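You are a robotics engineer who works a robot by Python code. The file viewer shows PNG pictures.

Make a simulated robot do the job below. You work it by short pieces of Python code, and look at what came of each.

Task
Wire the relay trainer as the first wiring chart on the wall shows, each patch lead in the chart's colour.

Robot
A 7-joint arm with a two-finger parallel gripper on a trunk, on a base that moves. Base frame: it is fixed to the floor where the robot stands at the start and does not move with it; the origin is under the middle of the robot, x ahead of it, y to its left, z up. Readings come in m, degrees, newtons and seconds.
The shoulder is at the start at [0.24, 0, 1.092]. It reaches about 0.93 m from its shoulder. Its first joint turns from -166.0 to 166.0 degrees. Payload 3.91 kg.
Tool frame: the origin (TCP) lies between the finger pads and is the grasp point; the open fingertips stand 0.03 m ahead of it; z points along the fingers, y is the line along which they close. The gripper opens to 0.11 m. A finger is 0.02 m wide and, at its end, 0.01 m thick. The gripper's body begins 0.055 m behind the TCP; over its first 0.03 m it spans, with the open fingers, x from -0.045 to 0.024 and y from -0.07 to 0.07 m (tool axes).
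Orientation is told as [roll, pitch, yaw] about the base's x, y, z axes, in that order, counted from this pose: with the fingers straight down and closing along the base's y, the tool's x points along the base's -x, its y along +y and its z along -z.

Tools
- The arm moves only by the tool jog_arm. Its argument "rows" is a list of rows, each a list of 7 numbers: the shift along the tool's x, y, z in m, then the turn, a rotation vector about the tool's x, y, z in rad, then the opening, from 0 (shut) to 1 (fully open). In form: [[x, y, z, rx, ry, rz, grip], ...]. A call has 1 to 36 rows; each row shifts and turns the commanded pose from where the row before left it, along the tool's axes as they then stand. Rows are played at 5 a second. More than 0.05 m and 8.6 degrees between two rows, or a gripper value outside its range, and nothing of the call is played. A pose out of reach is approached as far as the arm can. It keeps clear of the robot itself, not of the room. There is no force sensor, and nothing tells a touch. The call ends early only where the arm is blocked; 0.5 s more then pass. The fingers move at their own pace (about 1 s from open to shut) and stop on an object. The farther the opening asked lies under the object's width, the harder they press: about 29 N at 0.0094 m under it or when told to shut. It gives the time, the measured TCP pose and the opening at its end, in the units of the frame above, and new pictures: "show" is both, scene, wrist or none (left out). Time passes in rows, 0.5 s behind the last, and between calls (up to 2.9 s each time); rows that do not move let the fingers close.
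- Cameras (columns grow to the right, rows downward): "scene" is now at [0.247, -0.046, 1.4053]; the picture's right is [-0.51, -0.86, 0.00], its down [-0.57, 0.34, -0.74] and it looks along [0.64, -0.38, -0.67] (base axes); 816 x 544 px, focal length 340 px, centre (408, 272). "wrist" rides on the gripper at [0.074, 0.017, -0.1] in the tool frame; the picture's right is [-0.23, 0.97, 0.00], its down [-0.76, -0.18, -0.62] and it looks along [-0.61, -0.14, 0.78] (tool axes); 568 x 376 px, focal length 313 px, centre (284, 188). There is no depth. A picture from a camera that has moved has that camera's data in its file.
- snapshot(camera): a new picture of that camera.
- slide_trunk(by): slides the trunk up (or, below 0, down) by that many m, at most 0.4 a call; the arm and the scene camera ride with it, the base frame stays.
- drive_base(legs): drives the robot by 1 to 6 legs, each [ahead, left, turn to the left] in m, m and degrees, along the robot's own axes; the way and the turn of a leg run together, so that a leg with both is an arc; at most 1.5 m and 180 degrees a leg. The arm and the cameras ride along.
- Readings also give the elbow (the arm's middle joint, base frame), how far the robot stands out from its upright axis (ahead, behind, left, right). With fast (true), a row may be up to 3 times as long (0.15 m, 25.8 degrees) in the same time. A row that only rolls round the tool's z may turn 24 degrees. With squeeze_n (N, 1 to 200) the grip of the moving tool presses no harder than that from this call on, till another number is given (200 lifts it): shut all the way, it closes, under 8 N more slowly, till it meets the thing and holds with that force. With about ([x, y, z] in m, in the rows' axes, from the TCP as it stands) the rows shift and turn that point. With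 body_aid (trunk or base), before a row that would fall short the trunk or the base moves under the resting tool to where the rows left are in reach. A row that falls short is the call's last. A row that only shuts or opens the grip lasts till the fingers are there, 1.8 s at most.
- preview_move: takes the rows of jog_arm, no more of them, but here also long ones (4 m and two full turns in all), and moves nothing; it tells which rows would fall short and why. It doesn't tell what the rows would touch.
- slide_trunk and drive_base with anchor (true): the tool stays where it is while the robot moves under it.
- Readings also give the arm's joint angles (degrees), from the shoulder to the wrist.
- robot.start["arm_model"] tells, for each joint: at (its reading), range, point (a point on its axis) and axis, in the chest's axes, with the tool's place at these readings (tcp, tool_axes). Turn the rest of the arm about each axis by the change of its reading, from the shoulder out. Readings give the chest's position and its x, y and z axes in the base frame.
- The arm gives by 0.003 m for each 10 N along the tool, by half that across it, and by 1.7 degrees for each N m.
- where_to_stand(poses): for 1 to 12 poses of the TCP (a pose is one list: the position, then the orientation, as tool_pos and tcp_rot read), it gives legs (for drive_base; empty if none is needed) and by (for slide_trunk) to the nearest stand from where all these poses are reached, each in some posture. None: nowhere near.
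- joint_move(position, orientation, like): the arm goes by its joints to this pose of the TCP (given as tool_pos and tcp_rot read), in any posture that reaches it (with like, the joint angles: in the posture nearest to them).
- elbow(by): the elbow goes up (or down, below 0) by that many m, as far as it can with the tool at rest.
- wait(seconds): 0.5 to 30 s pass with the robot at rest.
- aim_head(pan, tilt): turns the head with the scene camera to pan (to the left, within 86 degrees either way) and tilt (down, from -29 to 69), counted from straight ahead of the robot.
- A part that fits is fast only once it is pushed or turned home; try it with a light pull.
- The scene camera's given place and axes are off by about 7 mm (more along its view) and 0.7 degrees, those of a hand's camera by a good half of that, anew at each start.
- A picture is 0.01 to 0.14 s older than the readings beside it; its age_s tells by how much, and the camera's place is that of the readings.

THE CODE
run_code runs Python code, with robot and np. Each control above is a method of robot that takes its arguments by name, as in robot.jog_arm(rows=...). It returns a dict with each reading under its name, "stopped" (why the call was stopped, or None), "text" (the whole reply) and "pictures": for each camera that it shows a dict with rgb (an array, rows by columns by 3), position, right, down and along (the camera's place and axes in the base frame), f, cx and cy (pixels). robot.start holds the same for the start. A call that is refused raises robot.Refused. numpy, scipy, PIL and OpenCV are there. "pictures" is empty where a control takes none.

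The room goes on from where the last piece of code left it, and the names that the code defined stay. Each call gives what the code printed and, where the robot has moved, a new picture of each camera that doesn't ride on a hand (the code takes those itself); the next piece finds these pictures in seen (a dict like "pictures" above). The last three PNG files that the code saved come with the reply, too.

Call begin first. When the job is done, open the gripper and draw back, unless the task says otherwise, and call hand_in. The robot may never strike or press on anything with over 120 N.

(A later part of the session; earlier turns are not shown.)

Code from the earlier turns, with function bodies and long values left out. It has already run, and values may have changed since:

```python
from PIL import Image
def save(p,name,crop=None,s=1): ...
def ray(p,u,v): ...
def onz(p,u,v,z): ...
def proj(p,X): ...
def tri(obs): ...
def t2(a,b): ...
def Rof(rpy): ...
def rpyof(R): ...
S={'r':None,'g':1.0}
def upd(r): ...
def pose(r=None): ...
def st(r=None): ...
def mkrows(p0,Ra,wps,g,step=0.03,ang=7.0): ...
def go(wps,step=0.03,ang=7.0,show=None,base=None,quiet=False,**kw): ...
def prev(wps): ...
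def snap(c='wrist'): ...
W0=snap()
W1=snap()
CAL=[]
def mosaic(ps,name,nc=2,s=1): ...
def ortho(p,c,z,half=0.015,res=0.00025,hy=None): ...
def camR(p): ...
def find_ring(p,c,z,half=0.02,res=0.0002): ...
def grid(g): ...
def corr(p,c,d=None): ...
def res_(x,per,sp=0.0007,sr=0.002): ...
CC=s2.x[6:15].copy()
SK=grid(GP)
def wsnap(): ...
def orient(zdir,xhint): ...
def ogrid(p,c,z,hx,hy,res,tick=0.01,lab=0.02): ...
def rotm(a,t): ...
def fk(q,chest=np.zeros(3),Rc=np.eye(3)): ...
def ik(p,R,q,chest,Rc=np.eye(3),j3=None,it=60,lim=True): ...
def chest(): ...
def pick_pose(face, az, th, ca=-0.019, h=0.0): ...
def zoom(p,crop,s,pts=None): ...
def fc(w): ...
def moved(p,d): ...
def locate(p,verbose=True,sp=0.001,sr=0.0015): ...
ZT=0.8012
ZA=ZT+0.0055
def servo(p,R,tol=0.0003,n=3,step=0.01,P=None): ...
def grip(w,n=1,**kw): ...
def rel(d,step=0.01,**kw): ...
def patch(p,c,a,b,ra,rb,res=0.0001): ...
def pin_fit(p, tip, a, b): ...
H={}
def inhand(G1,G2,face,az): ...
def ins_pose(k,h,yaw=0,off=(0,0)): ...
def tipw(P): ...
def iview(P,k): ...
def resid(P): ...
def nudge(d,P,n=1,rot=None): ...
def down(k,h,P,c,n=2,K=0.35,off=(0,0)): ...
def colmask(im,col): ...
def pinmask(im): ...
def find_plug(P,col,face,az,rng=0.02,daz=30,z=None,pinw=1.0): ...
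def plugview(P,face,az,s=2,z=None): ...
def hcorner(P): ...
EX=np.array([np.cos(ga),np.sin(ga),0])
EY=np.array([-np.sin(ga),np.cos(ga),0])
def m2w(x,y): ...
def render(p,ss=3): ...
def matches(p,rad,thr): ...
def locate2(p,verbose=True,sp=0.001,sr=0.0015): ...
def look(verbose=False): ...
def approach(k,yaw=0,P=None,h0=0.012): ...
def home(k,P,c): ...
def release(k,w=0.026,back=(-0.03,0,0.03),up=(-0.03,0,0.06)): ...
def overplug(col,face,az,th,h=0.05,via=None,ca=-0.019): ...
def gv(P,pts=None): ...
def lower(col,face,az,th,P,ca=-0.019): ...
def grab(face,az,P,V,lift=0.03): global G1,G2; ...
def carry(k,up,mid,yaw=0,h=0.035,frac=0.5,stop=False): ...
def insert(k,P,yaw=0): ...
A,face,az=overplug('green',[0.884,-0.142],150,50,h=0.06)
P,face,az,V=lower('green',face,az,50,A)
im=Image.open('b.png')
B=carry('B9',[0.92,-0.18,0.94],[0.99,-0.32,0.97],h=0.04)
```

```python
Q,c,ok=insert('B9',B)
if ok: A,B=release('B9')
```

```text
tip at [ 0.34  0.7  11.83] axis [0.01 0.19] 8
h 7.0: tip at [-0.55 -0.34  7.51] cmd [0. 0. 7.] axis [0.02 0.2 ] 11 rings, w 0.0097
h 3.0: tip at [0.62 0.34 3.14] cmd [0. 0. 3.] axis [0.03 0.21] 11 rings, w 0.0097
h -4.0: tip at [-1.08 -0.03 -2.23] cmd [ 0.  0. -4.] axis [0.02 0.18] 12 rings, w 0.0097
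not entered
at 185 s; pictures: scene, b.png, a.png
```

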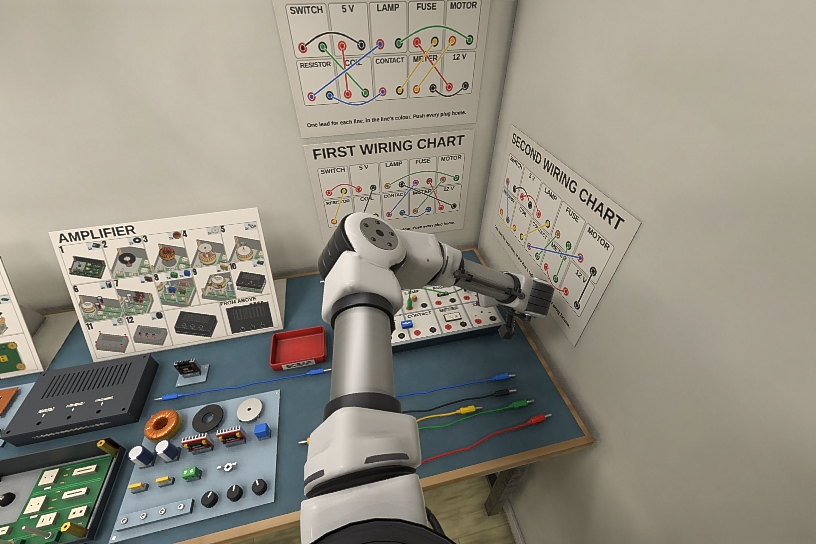

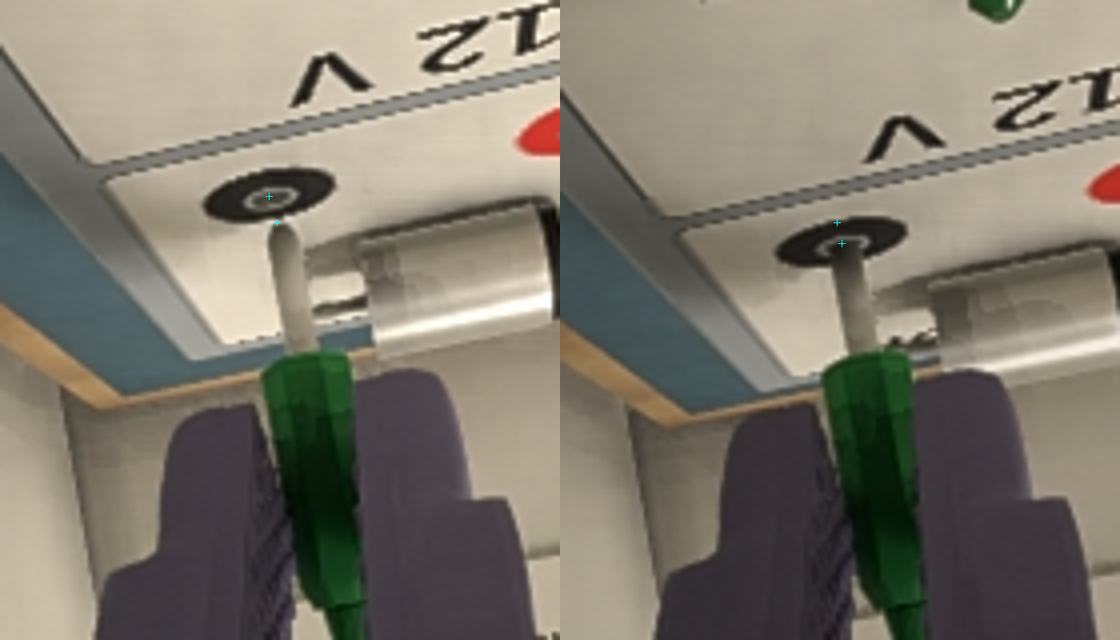

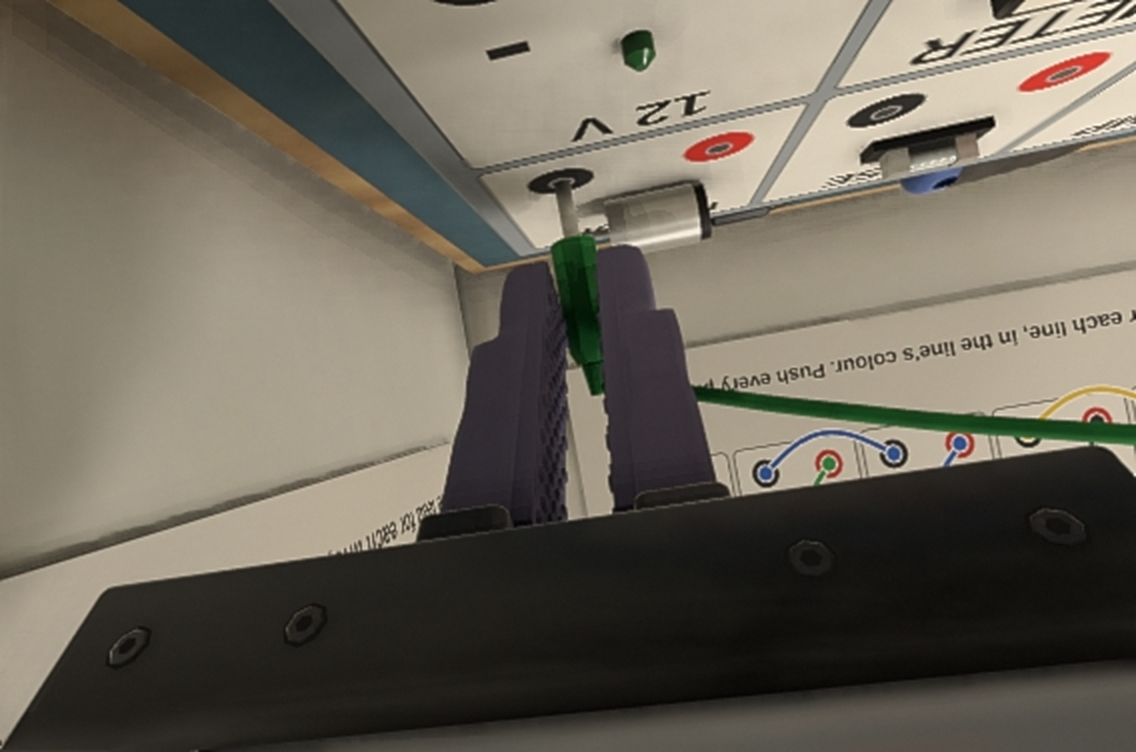

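```python
def fixtip(k,P,c,d):
    H['tip']=H['tip']-P['toolc'][1].T@np.array(d);return c-np.array(d)
c=fixtip('B9',Q,c,[-0.0009,0,0.0002])
Q,c=down('B9',-0.0065,Q,c,n=3,K=0);save(iview(Q,'B9'),'b.png')
if (tipw(Q)-SK['B9'])[2]<-0.0045:
    Q,c,ok=home('B9',Q,c)
    if ok: A,B=release('B9')
```

```text
h -6.5: tip at [-0.25 -0.06 -4.04] cmd [ 0.   0.  -6.5] axis [-0.22  0.06] 11 rings, w 0.0097
at 186 s; pictures: scene, b.png
```

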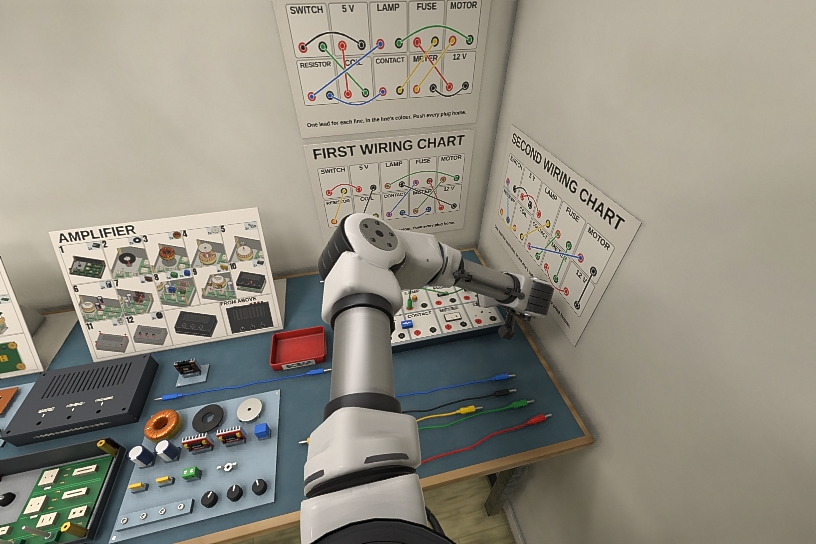

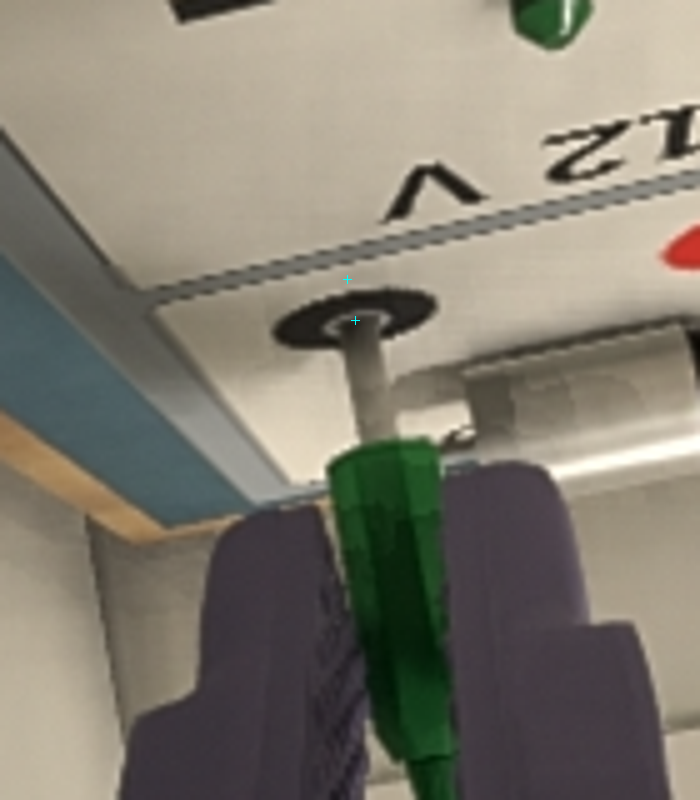

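```python
def rayplane(p,u,v,n,d0):
    o,d=ray(p,u,v);return o+d*(d0-o@n)/(d@n)
g2=locate(corr(CAL[2],CC),False)
save(ogrid(g2,[1.08,-0.49],ZT,0.12,0.07,0.0003),'a.png')
# second chart: ring at the lower left of W0, W1
save(np.hstack([zoom(W0,(0,120,200,376),3),zoom(CAL[0],(0,120,200,376),3),zoom(CAL[3],(0,120,200,376),3)]),'b.png')
r=S['r'];print(fk(r['joint angles'],*chest())[2], fk(r['joint angles'],*chest())[3])
save(snap('scene'),'c.png',(440,230,620,380),6)
```

```text
[[ 0.4894 -0.0797  1.2657]
 [ 0.4894 -0.0797  1.1657]
 [ 0.5962 -0.0838  1.1816]
 [ 0.8469 -0.1234  1.2   ]
 [ 0.8806 -0.224   1.1428]
 [ 0.878  -0.4312  1.0128]
 [ 0.9316 -0.4312  0.9677]] [[ 0.0003 -0.0001 -1.    ]
 [-0.0385 -0.9993  0.0001]
 [ 0.9885 -0.038   0.1464]
 [ 0.1445  0.5247 -0.8389]
 [-0.0102 -0.847  -0.5315]
 [-0.5792  0.4383 -0.6873]
 [ 0.7649  0.0008 -0.6441]]
at 186 s; pictures: a.png, b.png, c.png
```

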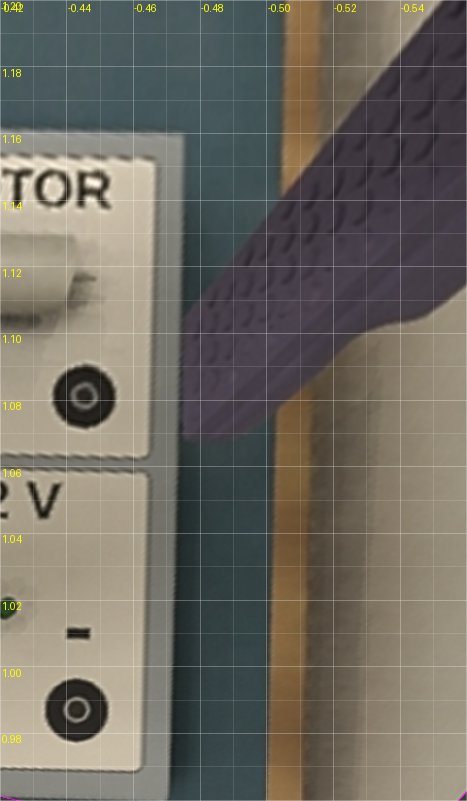

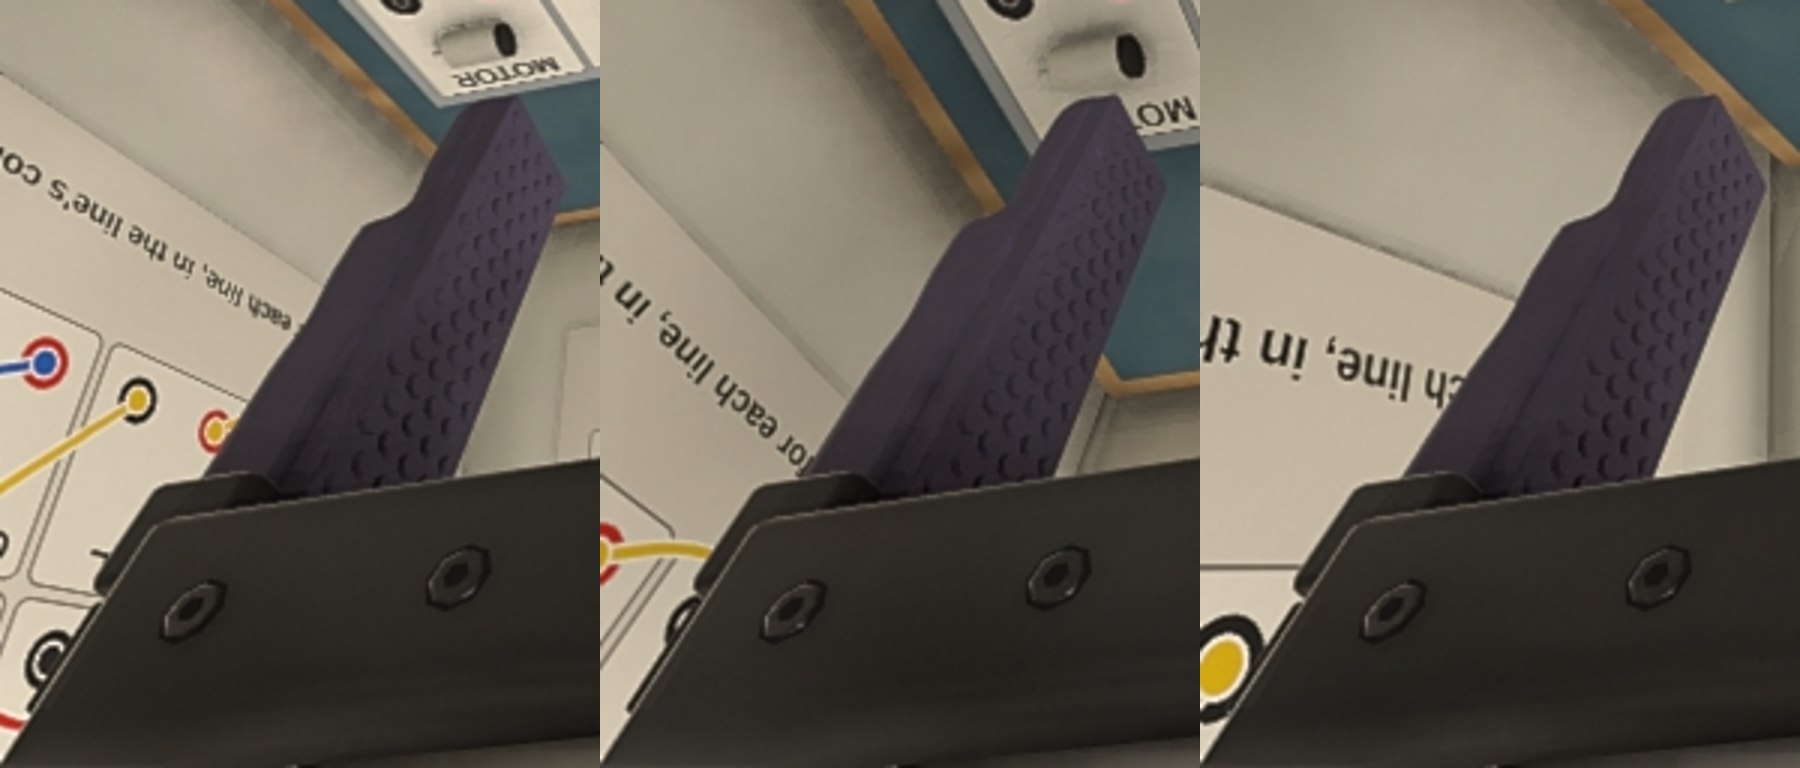

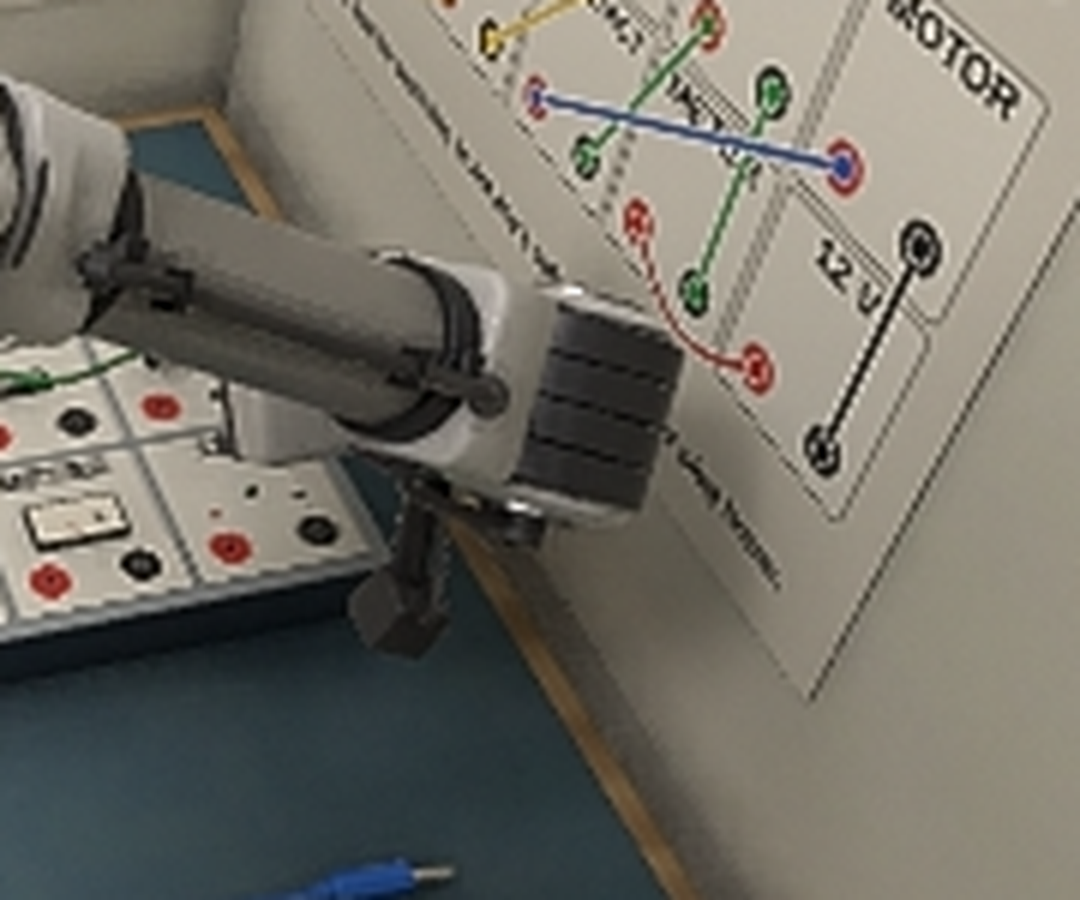

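```python
Q,c,ok=home('B9',Q,c)
if ok: A,B=release('B9')
```

```text
h -11.0: tip at [-0.08 -0.19 -8.77] cmd [  0.   0. -11.] axis [-0.07  0.11] 9 rings, w 0.0097
h -17.0: tip at [  0.64  -0.26 -11.35] cmd [  0.   0. -17.] axis [0.43 0.09] 9 rings, w 0.0097
h -22.5: tip at [  0.55  -0.34 -15.73] cmd [  0.    0.  -22.5] axis [0.67 0.07] 6 rings, w 0.0097
h -24.5: tip at [  0.83  -0.34 -16.91] cmd [  0.    0.  -24.5] axis [0.56 0.05] 6 rings, w 0.0097
h -17.4: tip at [  0.3   -0.43 -16.9 ] cmd [  0.     0.   -17.41] axis [0.21 0.06] 6 rings, w 0.0097
NOT SURE
at 190 s; pictures: scene, c.png
```

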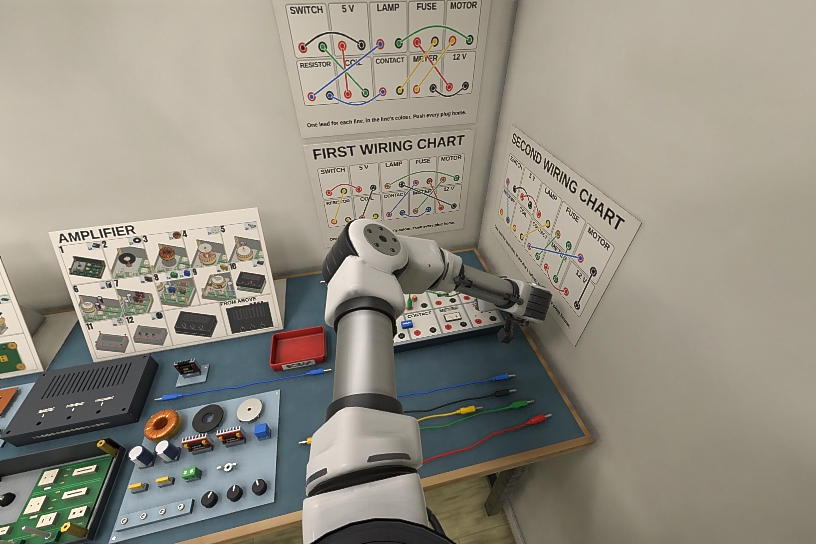

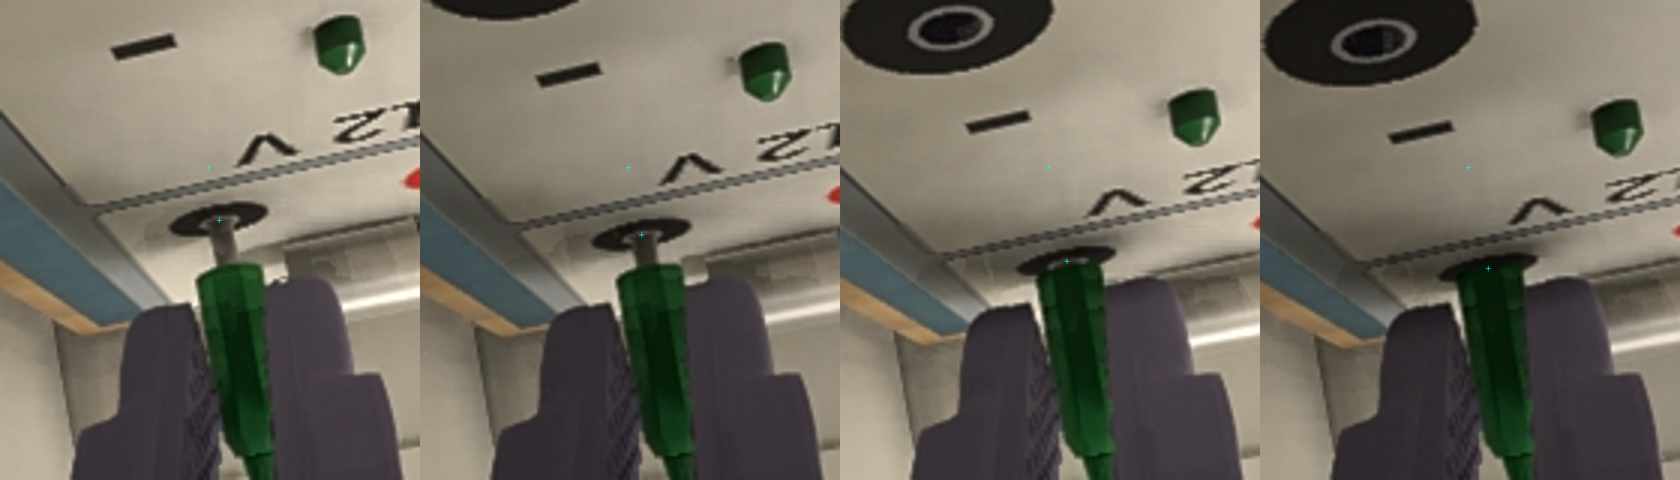

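```python
V=[]
for h in (-0.0245,-0.027):
    Q,c=down('B9',h,Q,c,n=2,K=0);V.append(iview(Q,'B9'))
Q,c=down('B9',-0.0185,Q,c,n=2,K=0)
mosaic(V,'c.png')
```

```text
h -24.5: tip at [  0.76  -0.33 -17.03] cmd [  0.    0.  -24.5] axis [ 0.65 -0.03] 6 rings, w 0.0097
h -27.0: tip at [  0.79  -0.32 -17.08] cmd [  0.   0. -27.] axis [ 0.88 -0.02] 6 rings, w 0.0097
h -18.5: tip at [  0.41  -0.4  -17.07] cmd [  0.    0.  -18.5] axis [0.26 0.1 ] 5 rings, w 0.0097
at 191 s; pictures: scene, c.png
```

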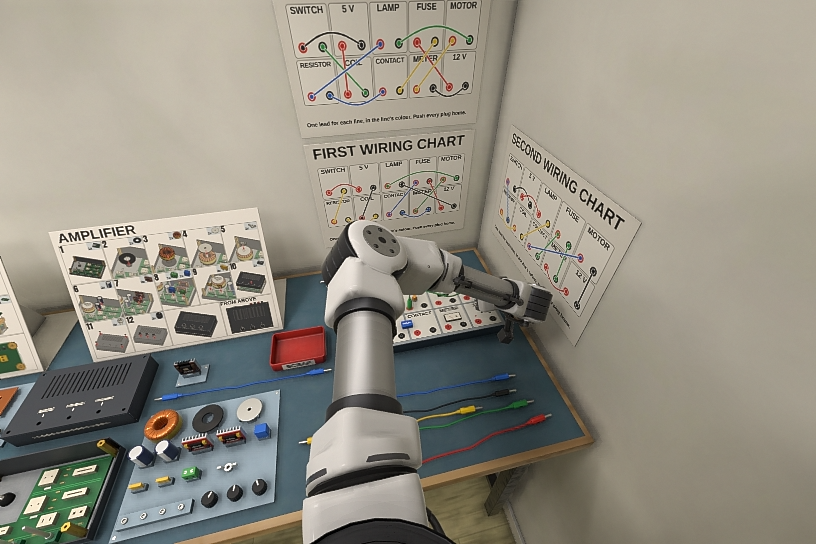

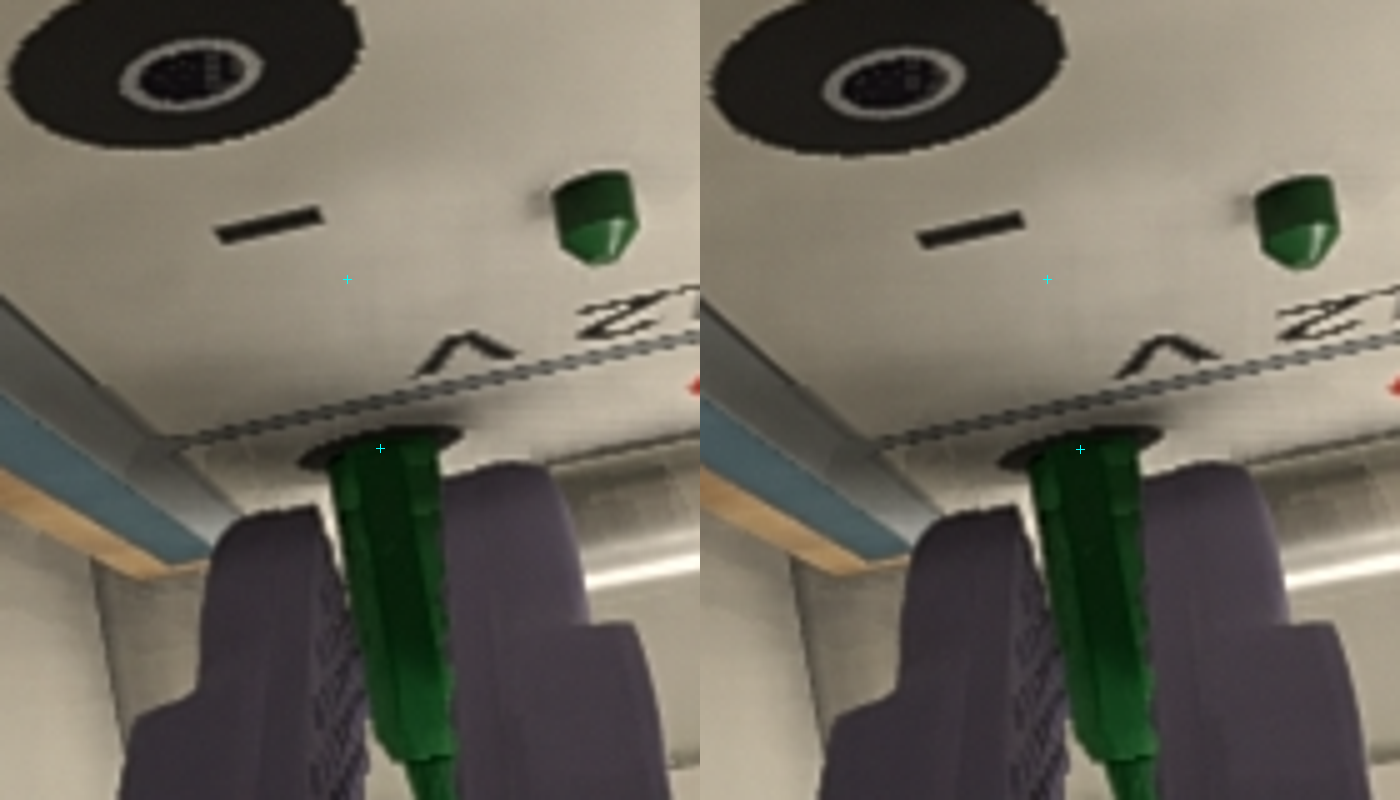

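```python
A,B=release('B9')
go([([0.88,-0.25,1.05],Rof([0,-10,0])),([0.80,0.05,1.08],Rof([0,0,0]))])
save(snap('scene'),'b.png',(290,210,560,440),5)
r=upd(robot.aim_head(pan=10,tilt=68));save(r['pictures']['scene'],'c.png',s=1.5)
r=upd(robot.aim_head(pan=-15,tilt=42))
```

```text
t 195.3 pos [0.9764, -0.4288, 0.9575] rot [0.1, -50.4, -0.1] w 0.026 q [-0.2, 106.8, 115.7, 106.6, -49.8, -79.1, -118.3] elb [0.8382, -0.1088, 1.2564]
t 199.5 pos [0.8009, 0.0503, 1.0794] rot [-0.3, 0.1, -0.2] w 0.026 q [-90.2, 98.9, 72.8, 131.8, -108.5, -96.5, -43.8] elb [0.5256, 0.2758, 1.2345]
at 202 s; pictures: scene, a.png, b.png, c.png
```

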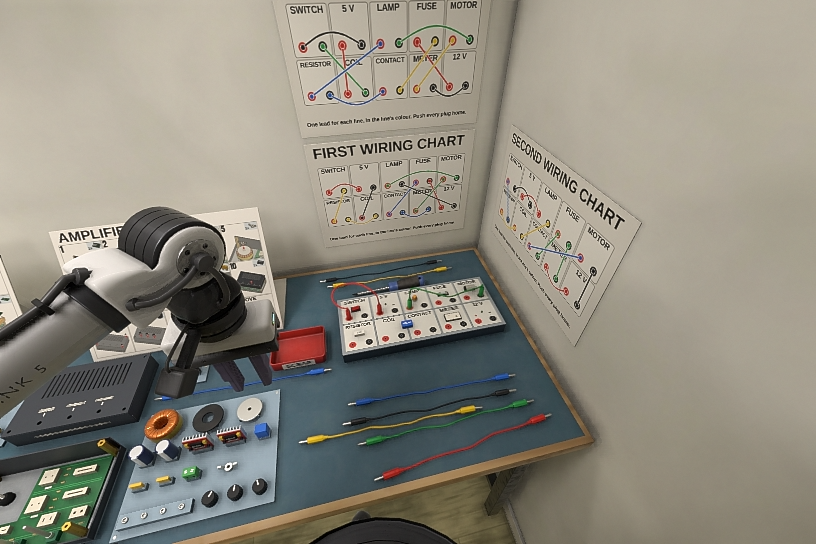

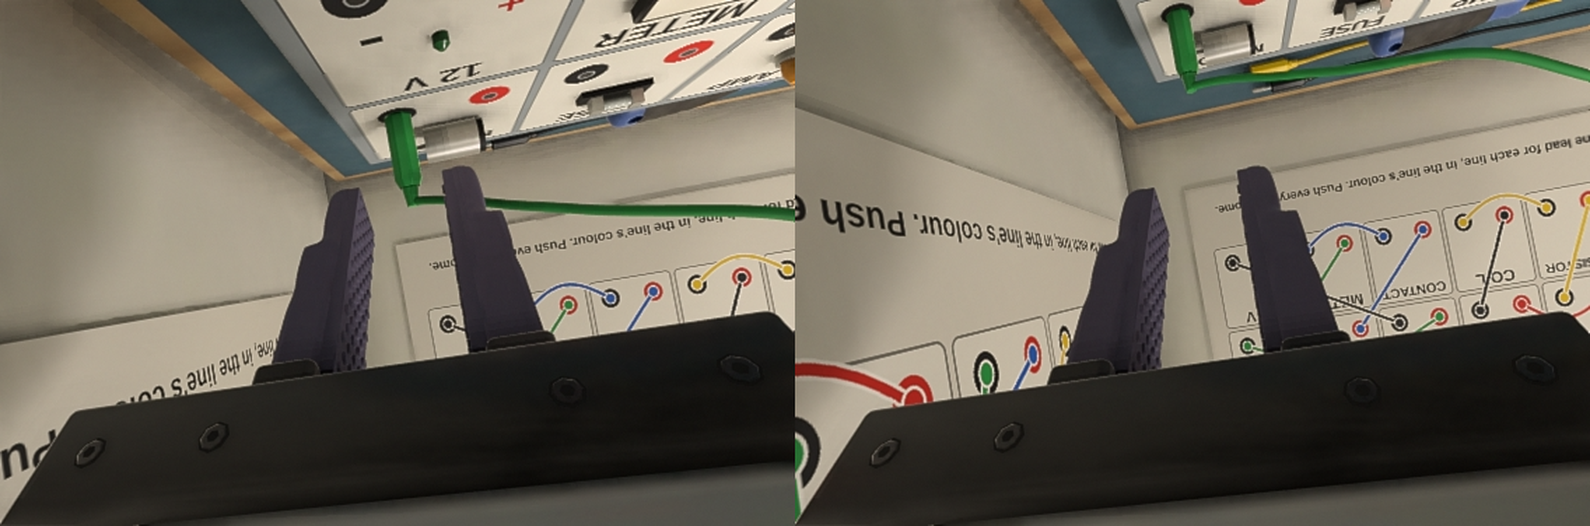

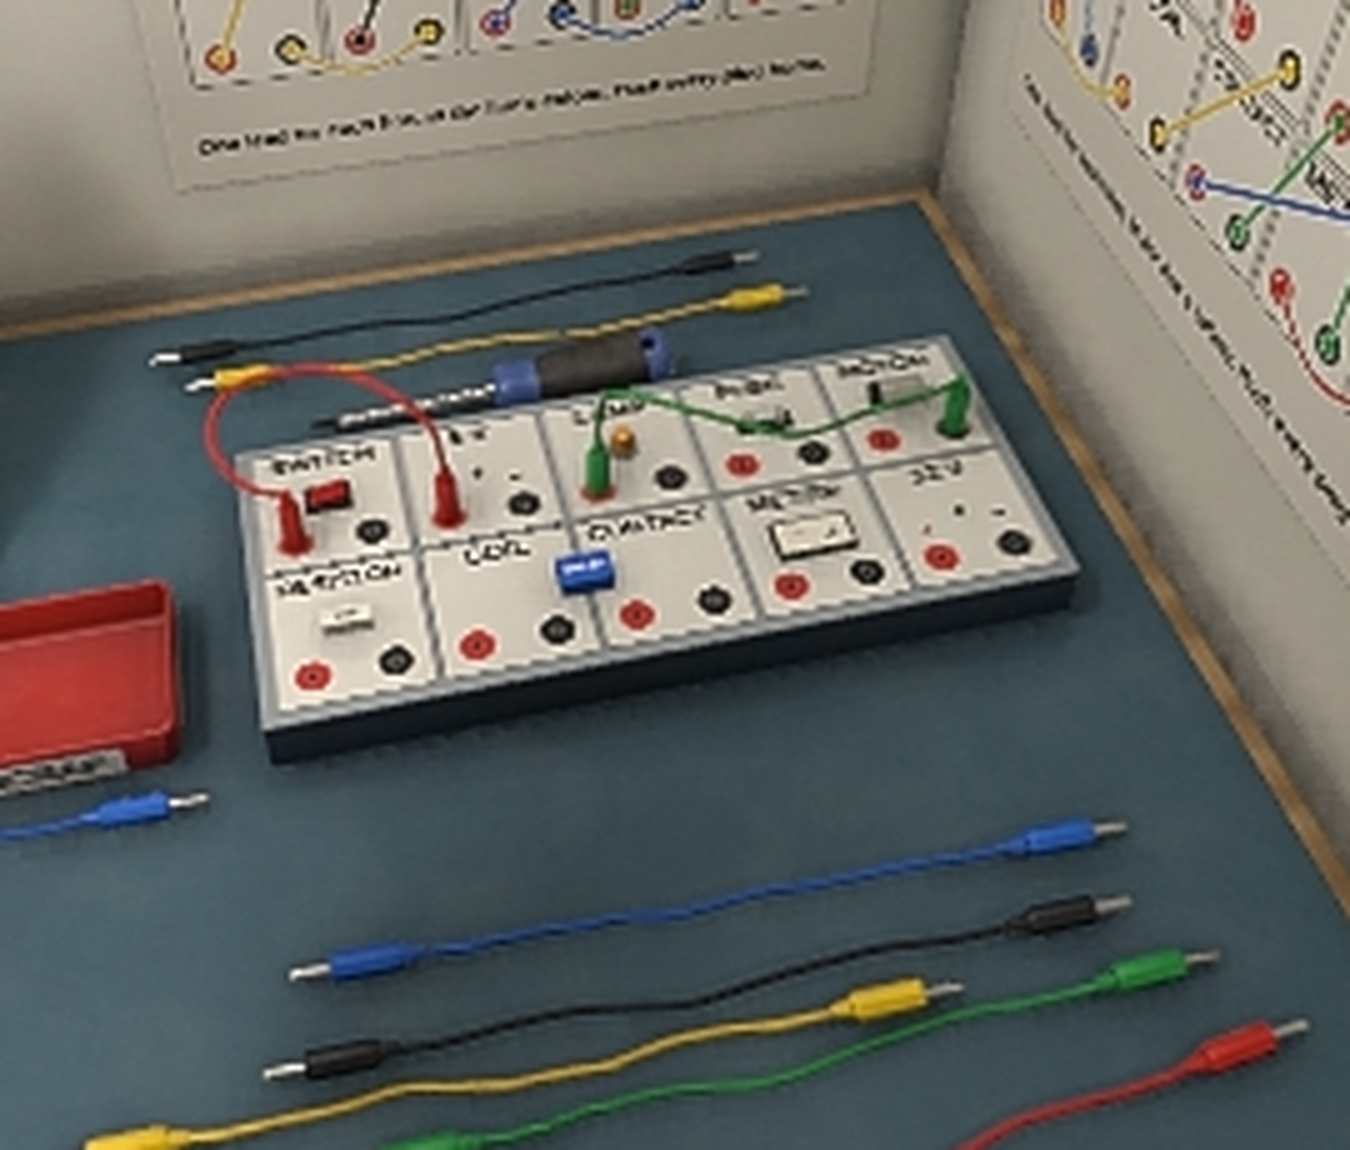

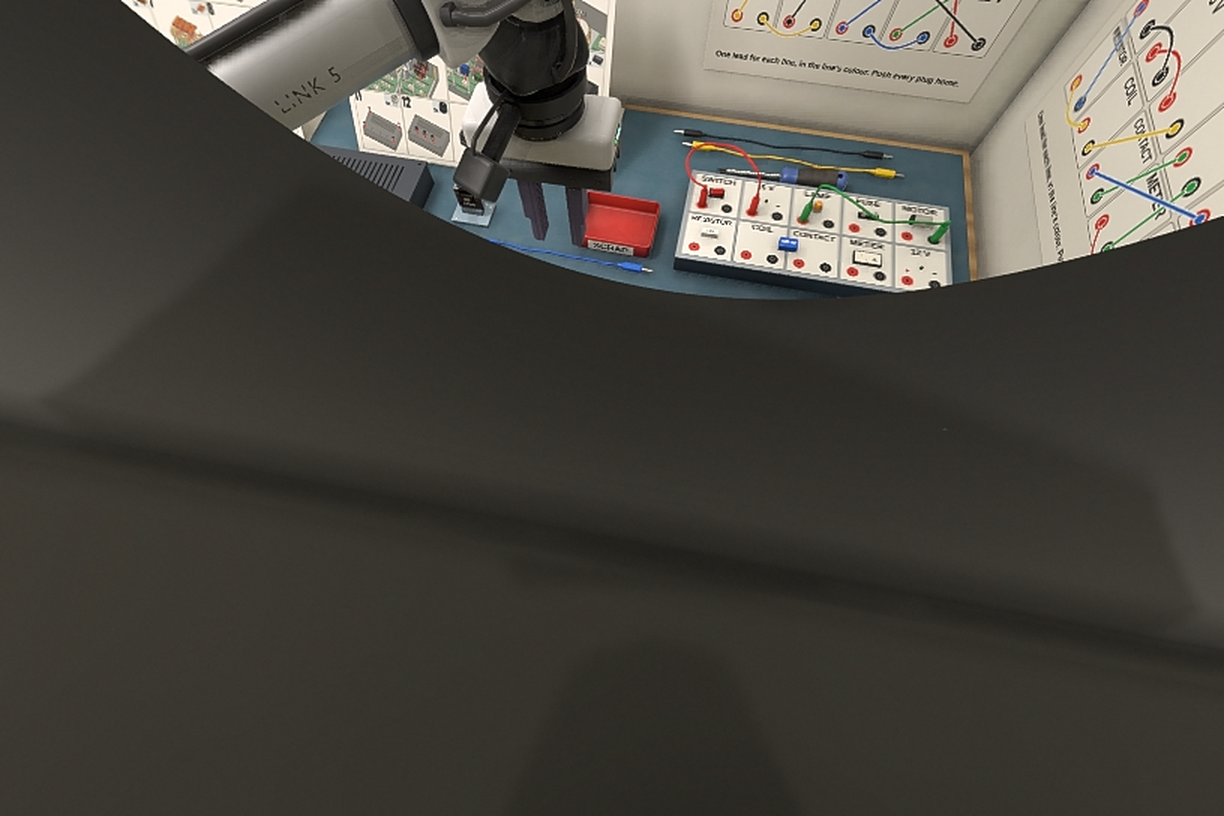

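```python
wps=[([0.76,0.14,1.08],Rof([0,0,-90])),([0.72,0.16,1.06],Rof([0,10,-150]))]
prev(wps);go(wps,ang=8)
A=wsnap();save(A,'a.png',s=2)
```

```text
every row is in reach
t 206.6 pos [0.7205, 0.1589, 1.0592] rot [-0.3, 9.6, -150.1] w 0.026 q [-116.2, 89.8, 70.6, 139.6, -96.8, -97.2, 126.3] elb [0.3621, 0.2558, 1.1756]
at 207 s; pictures: scene, a.png
```

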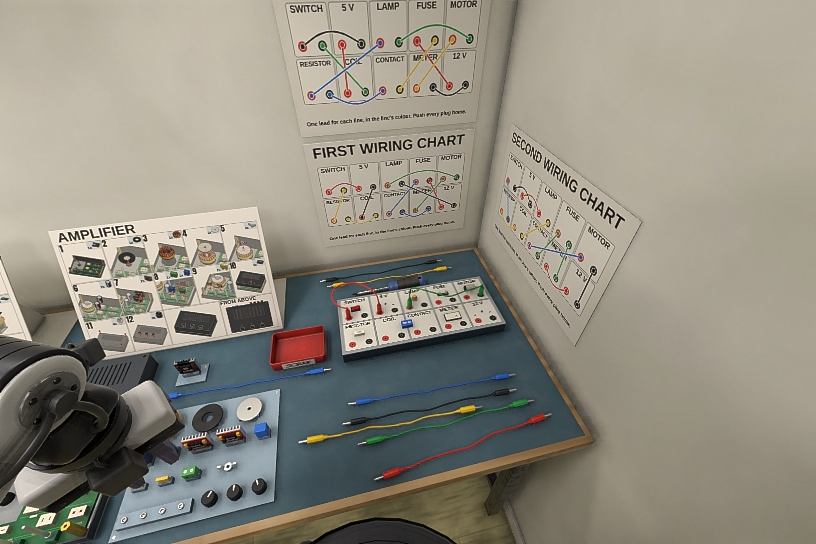

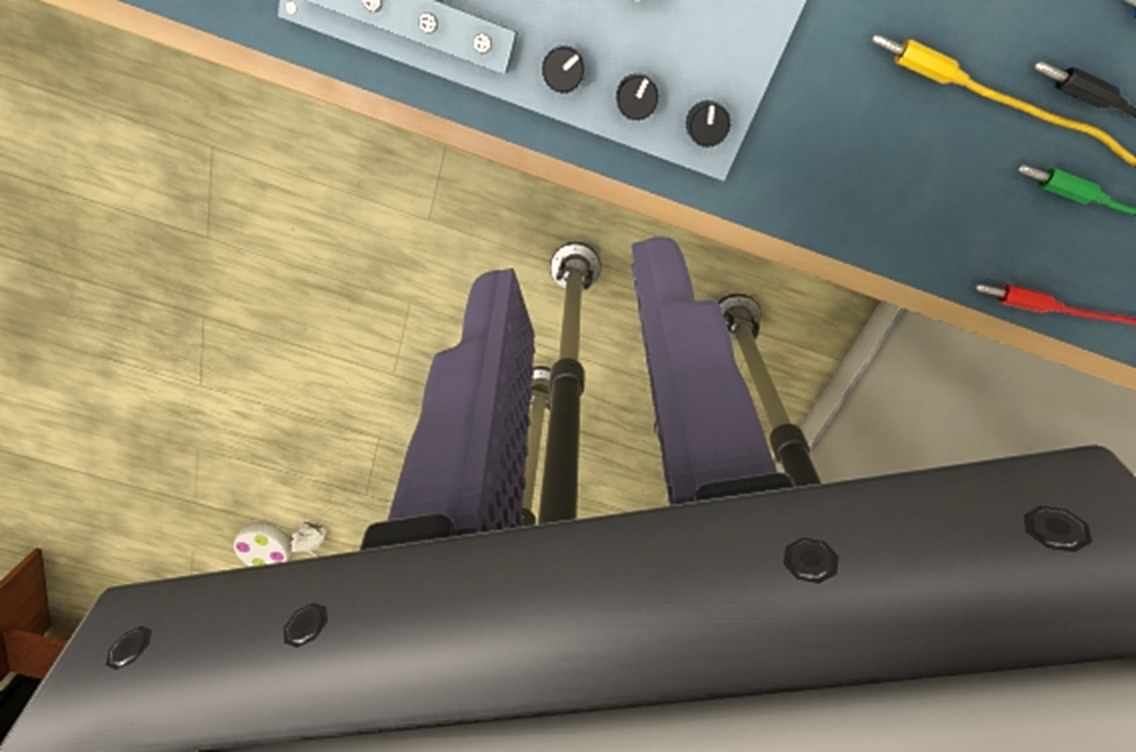

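```python
for u,v in ((576,265),(738,314),(540,380)):print(onz(A,u/2,v/2,0.03))
print('desk edge',onz(A,250,76,ZT),onz(A,500,168,ZT))
for z in (0.3,0.4,0.5,0.6,0.7):print(z,onz(A,566/2,373/2,z),onz(A,558/2,520/2,z))
g0=locate(corr(CAL[0],CC),False);g1=locate(corr(CAL[1],CC),False);g4=locate(corr(CAL[4],CC),False);gw=locate(corr(W0,CC),False)
mosaic([ogrid(p,[1.23,-0.22],ZA,0.09,0.22,0.0003) for p in (g0,g1,gw)],'a.png',nc=1)
ch,Rc=chest()
for dx in (0.06,0.09,0.12,0.15):
  for name,(p,R) in {'yR':pick_pose([1.215,-0.385],-90,42),'kR':pick_pose([1.255,-0.385],-90,42),'yL':pick_pose([1.23,-0.06],90,42),'kL':pick_pose([1.265,-0.05],90,42)}.items():
    q,e=ik(p,R,[-10,85,115,60,-80,-70,-90 if name[1]=='R' else 20],ch+[dx,0,0],Rc,115);print(dx,name,np.round(q),round(e,4))
```

```text
[0.3815 0.0878 0.03  ]
[ 0.3856 -0.2448  0.03  ]
[0.1159 0.0825 0.03  ]
desk edge [0.7004 0.2091 0.8012] [ 0.6896 -0.1229  0.8012]
0.3 [0.2986 0.0688 0.3   ] [-0.0033 -0.0099  0.3   ]
0.4 [0.3537 0.0811 0.4   ] [0.0865 0.0115 0.4   ]
0.5 [0.4088 0.0934 0.5   ] [0.1762 0.0328 0.5   ]
0.6 [0.4639 0.1058 0.6   ] [0.2659 0.0542 0.6   ]
0.7 [0.519  0.1181 0.7   ] [0.3557 0.0755 0.7   ]
0.06 yR [  -8.   81.  115.   38. -158.  -54.  -92.] 0.0
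0.06 kR [   9.   75.  115.    2. -164.  -71.  -84.] 0.02
0.06 yL [ 10.  76. 115.   7. -68. -90.  66.] 0.0035
0.06 kL [  2.  80. 115.  23. -64. -92.  60.] 0.0344
0.09 yR [ -15.   83.  115.   53. -154.  -46.  -96.] 0.0001
0.09 kR [  -5.   80.  115.   31. -160.  -57.  -90.] 0.0
0.09 yL [ -5.  82. 115.  41. -66. -98.  50.] 0.0
0.09 kL [ 11.  75. 115.   4. -68. -89.  68.] 0.0065
0.12 yR [ -19.   84.  115.   64. -150.  -41. -100.] 0.0001
0.12 kR [ -13.   83.  115.   49. -155.  -48.  -95.] 0.0001
0.12 yL [ -11.   83.  115.   55.  -66. -101.   42.] 0.0
0.12 kL [ -5.  81. 115.  39. -66. -97.  51.] 0.0
0.15 yR [ -23.   85.  115.   74. -145.  -36. -105.] 0.0
0.15 kR [ -18.   84.  115.   61. -151.  -42.  -99.] 0.0001
0.15 yL [ -15.   85.  115.   65.  -66. -104.   37.] 0.0002
0.15 kL [ -11.   83.  115.   54.  -65. -100.   44.] 0.0
at 207 s; pictures: a.png
```

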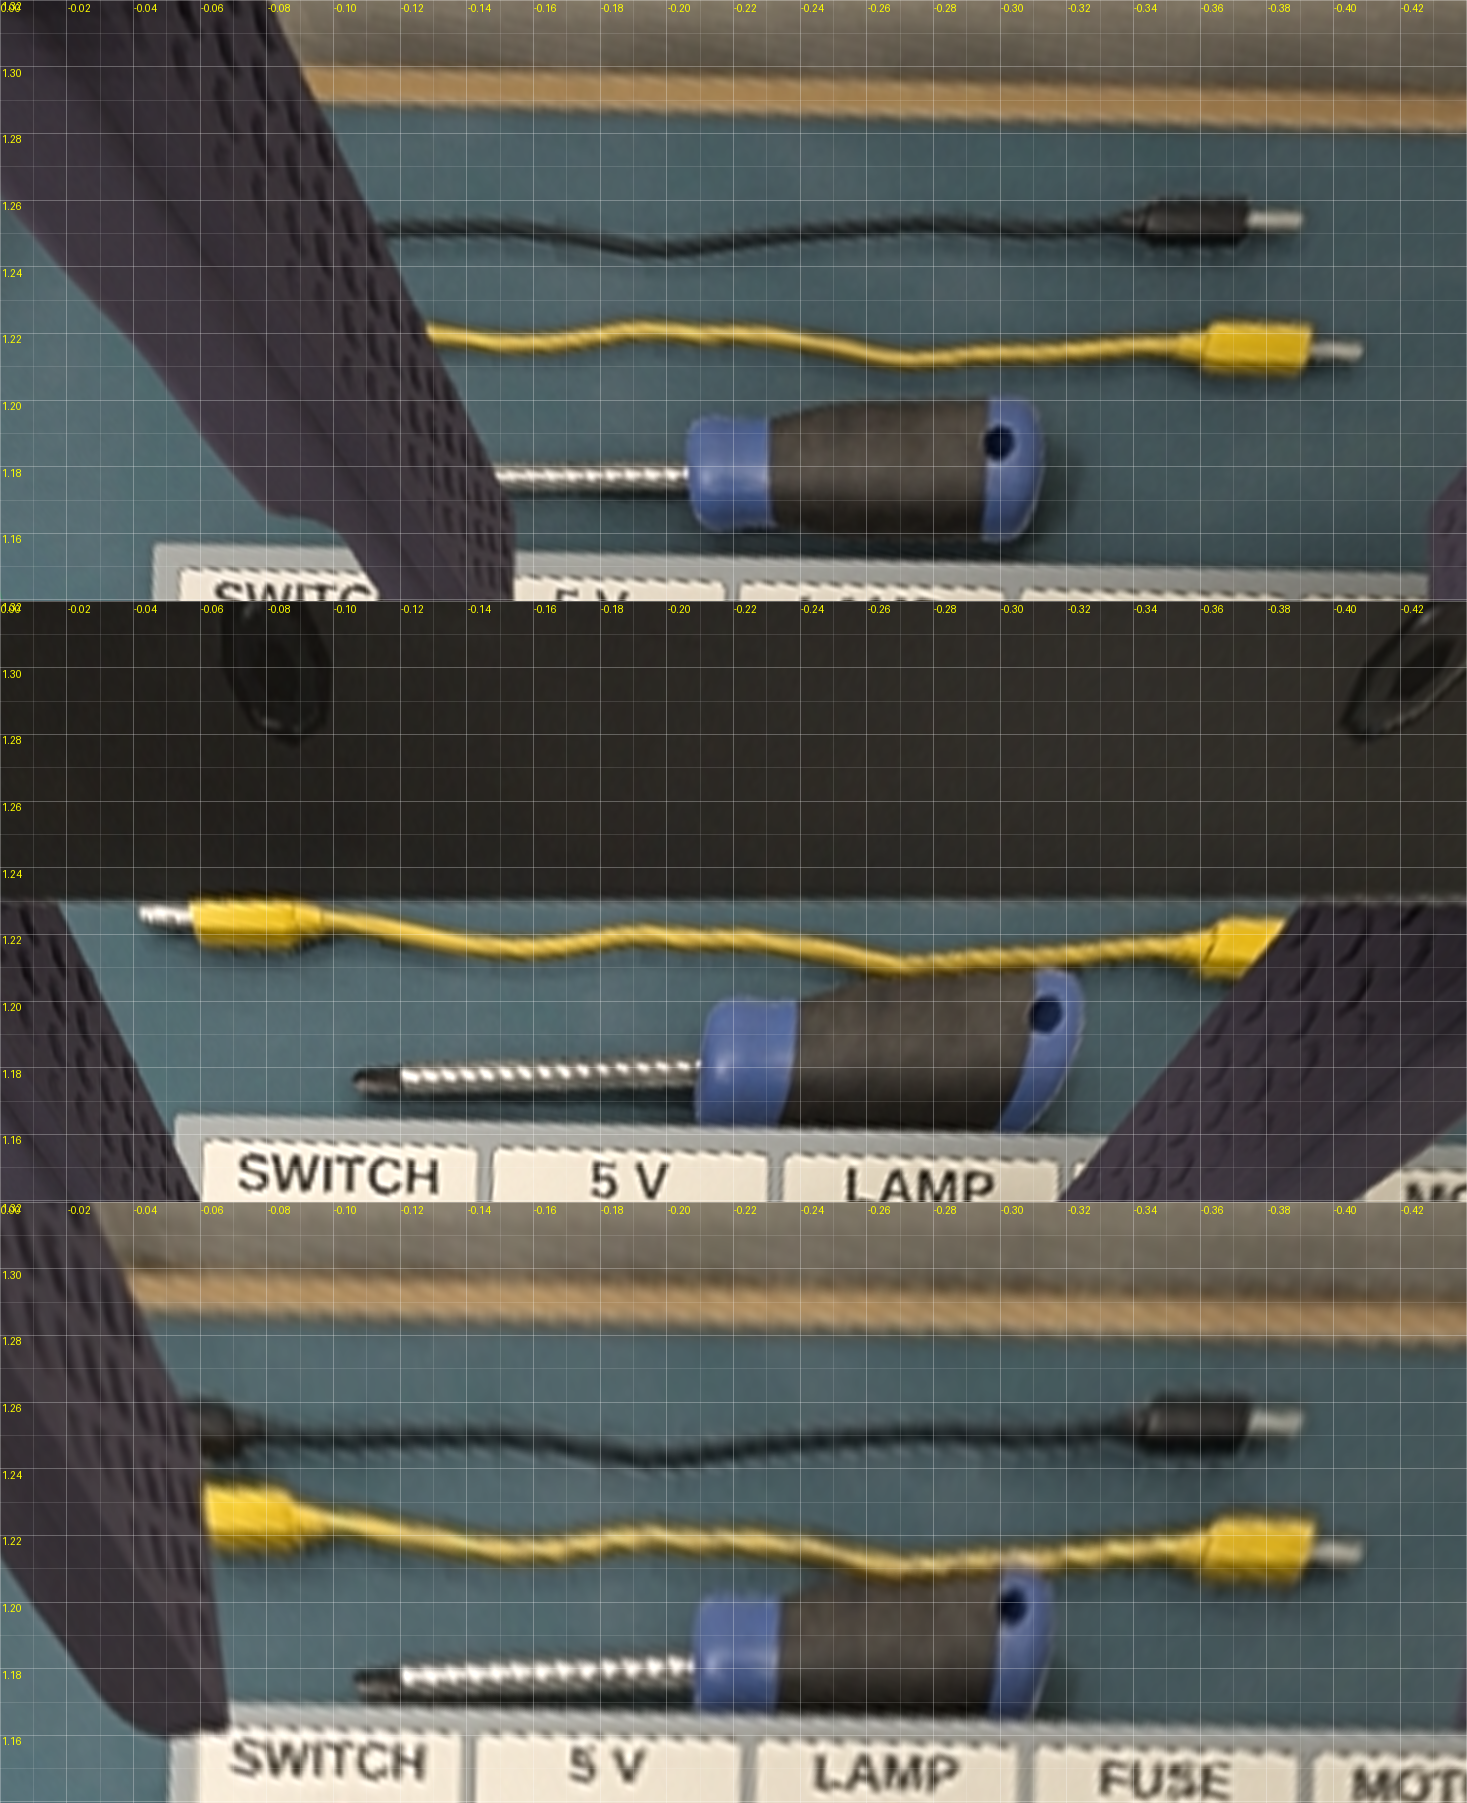

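```python
def wallpatch(p,c,e1,r1,r2,res=0.0005):
    im,_,_=patch(p,c,e1,np.array([0,0,1.]),r1,r2,res);return im[...,1].astype(float)
w1=corr(W1,CC);v4=locate(corr(CAL[4],CC),False);v8=locate(corr(CAL[8],CC),False)
for pa,pb in ((w1,v4),(w1,gw),(v4,v8)):
    best=[]
    for x in np.arange(1.29,1.35,0.001):
        a=wallpatch(pa,np.array([x,-0.2,0.89]),EY,(-0.05,0.05),(-0.012,0.012));b=wallpatch(pb,np.array([x,-0.2,0.89]),EY,(-0.05,0.05),(-0.012,0.012))
        best.append((np.corrcoef(a.ravel(),b.ravel())[0,1],x))
    print('back',max(best))
v3=locate(corr(CAL[3],CC),False)
for pa,pb in ((gw,v3),(gw,g0),(g0,v3)):
    best=[]
    for y in np.arange(-0.58,-0.51,0.001):
        a=wallpatch(pa,np.array([1.15,y,0.92]),EX,(-0.025,0.02),(-0.012,0.012));b=wallpatch(pb,np.array([1.15,y,0.92]),EX,(-0.025,0.02),(-0.012,0.012))
        best.append((np.corrcoef(a.ravel(),b.ravel())[0,1],y))
    print('right',max(best))
go([([0.76,0.12,1.08],Rof([0,0,-70])),([0.88,-0.1,1.08],Rof([0,0,0]))],ang=8)
r=upd(robot.drive_base(legs=[[0.085,0,0]]));print(r['text'])
A=look(True)
```

```text
back (np.float64(0.8244375550458491), np.float64(1.307999999999998))
back (np.float64(0.5974933878174207), np.float64(1.298999999999999))
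back (np.float64(0.921652479034648), np.float64(1.3189999999999968))
right (np.float64(0.4435555346870256), np.float64(-0.5289999999999999))
right (np.float64(0.6059728898559293), np.float64(-0.5109999999999999))
right (np.float64(0.2795225521403207), np.float64(-0.5299999999999999))
t 211.2 pos [0.8808, -0.1, 1.0819] rot [0.1, -0.3, 0.5] w 0.026 q [-61.7, 109.1, 79.9, 122.2, -111.1, -88.0, -62.3] elb [0.6826, 0.1992, 1.2867]
t: 212.6
tool_pos: [0.9667, -0.1009, 1.0818]
tcp_rot: [0.1, -0.4, 0.3]
grip_width: 0.026
joint angles: [-61.8, 109.0, 79.9, 122.2, -111.0, -87.9, -62.1]
elbow: [0.7635, 0.2046, 1.2884]
trunk travel left (down, up): [-0.678, 0.004]
robot x, y, heading: [0.3335, -0.0815, -0.0]
stands out: [0.68, 0.34, 0.352, 0.34]
chest position: [0.475, -0.0792, 1.1628]
chest axes: [[1.0, -0.0002, -0.0006], [0.0002, 1.0, 0.0], [0.0006, 0.0, 1.0]]
head pan, tilt: [-15.0, 42.0]
29 of 29 features; corr [-0.36  0.17  0.41  0.4  -0.66  0.21] sd [0.35 0.38 0.27]
at 213 s; pictures: scene
```

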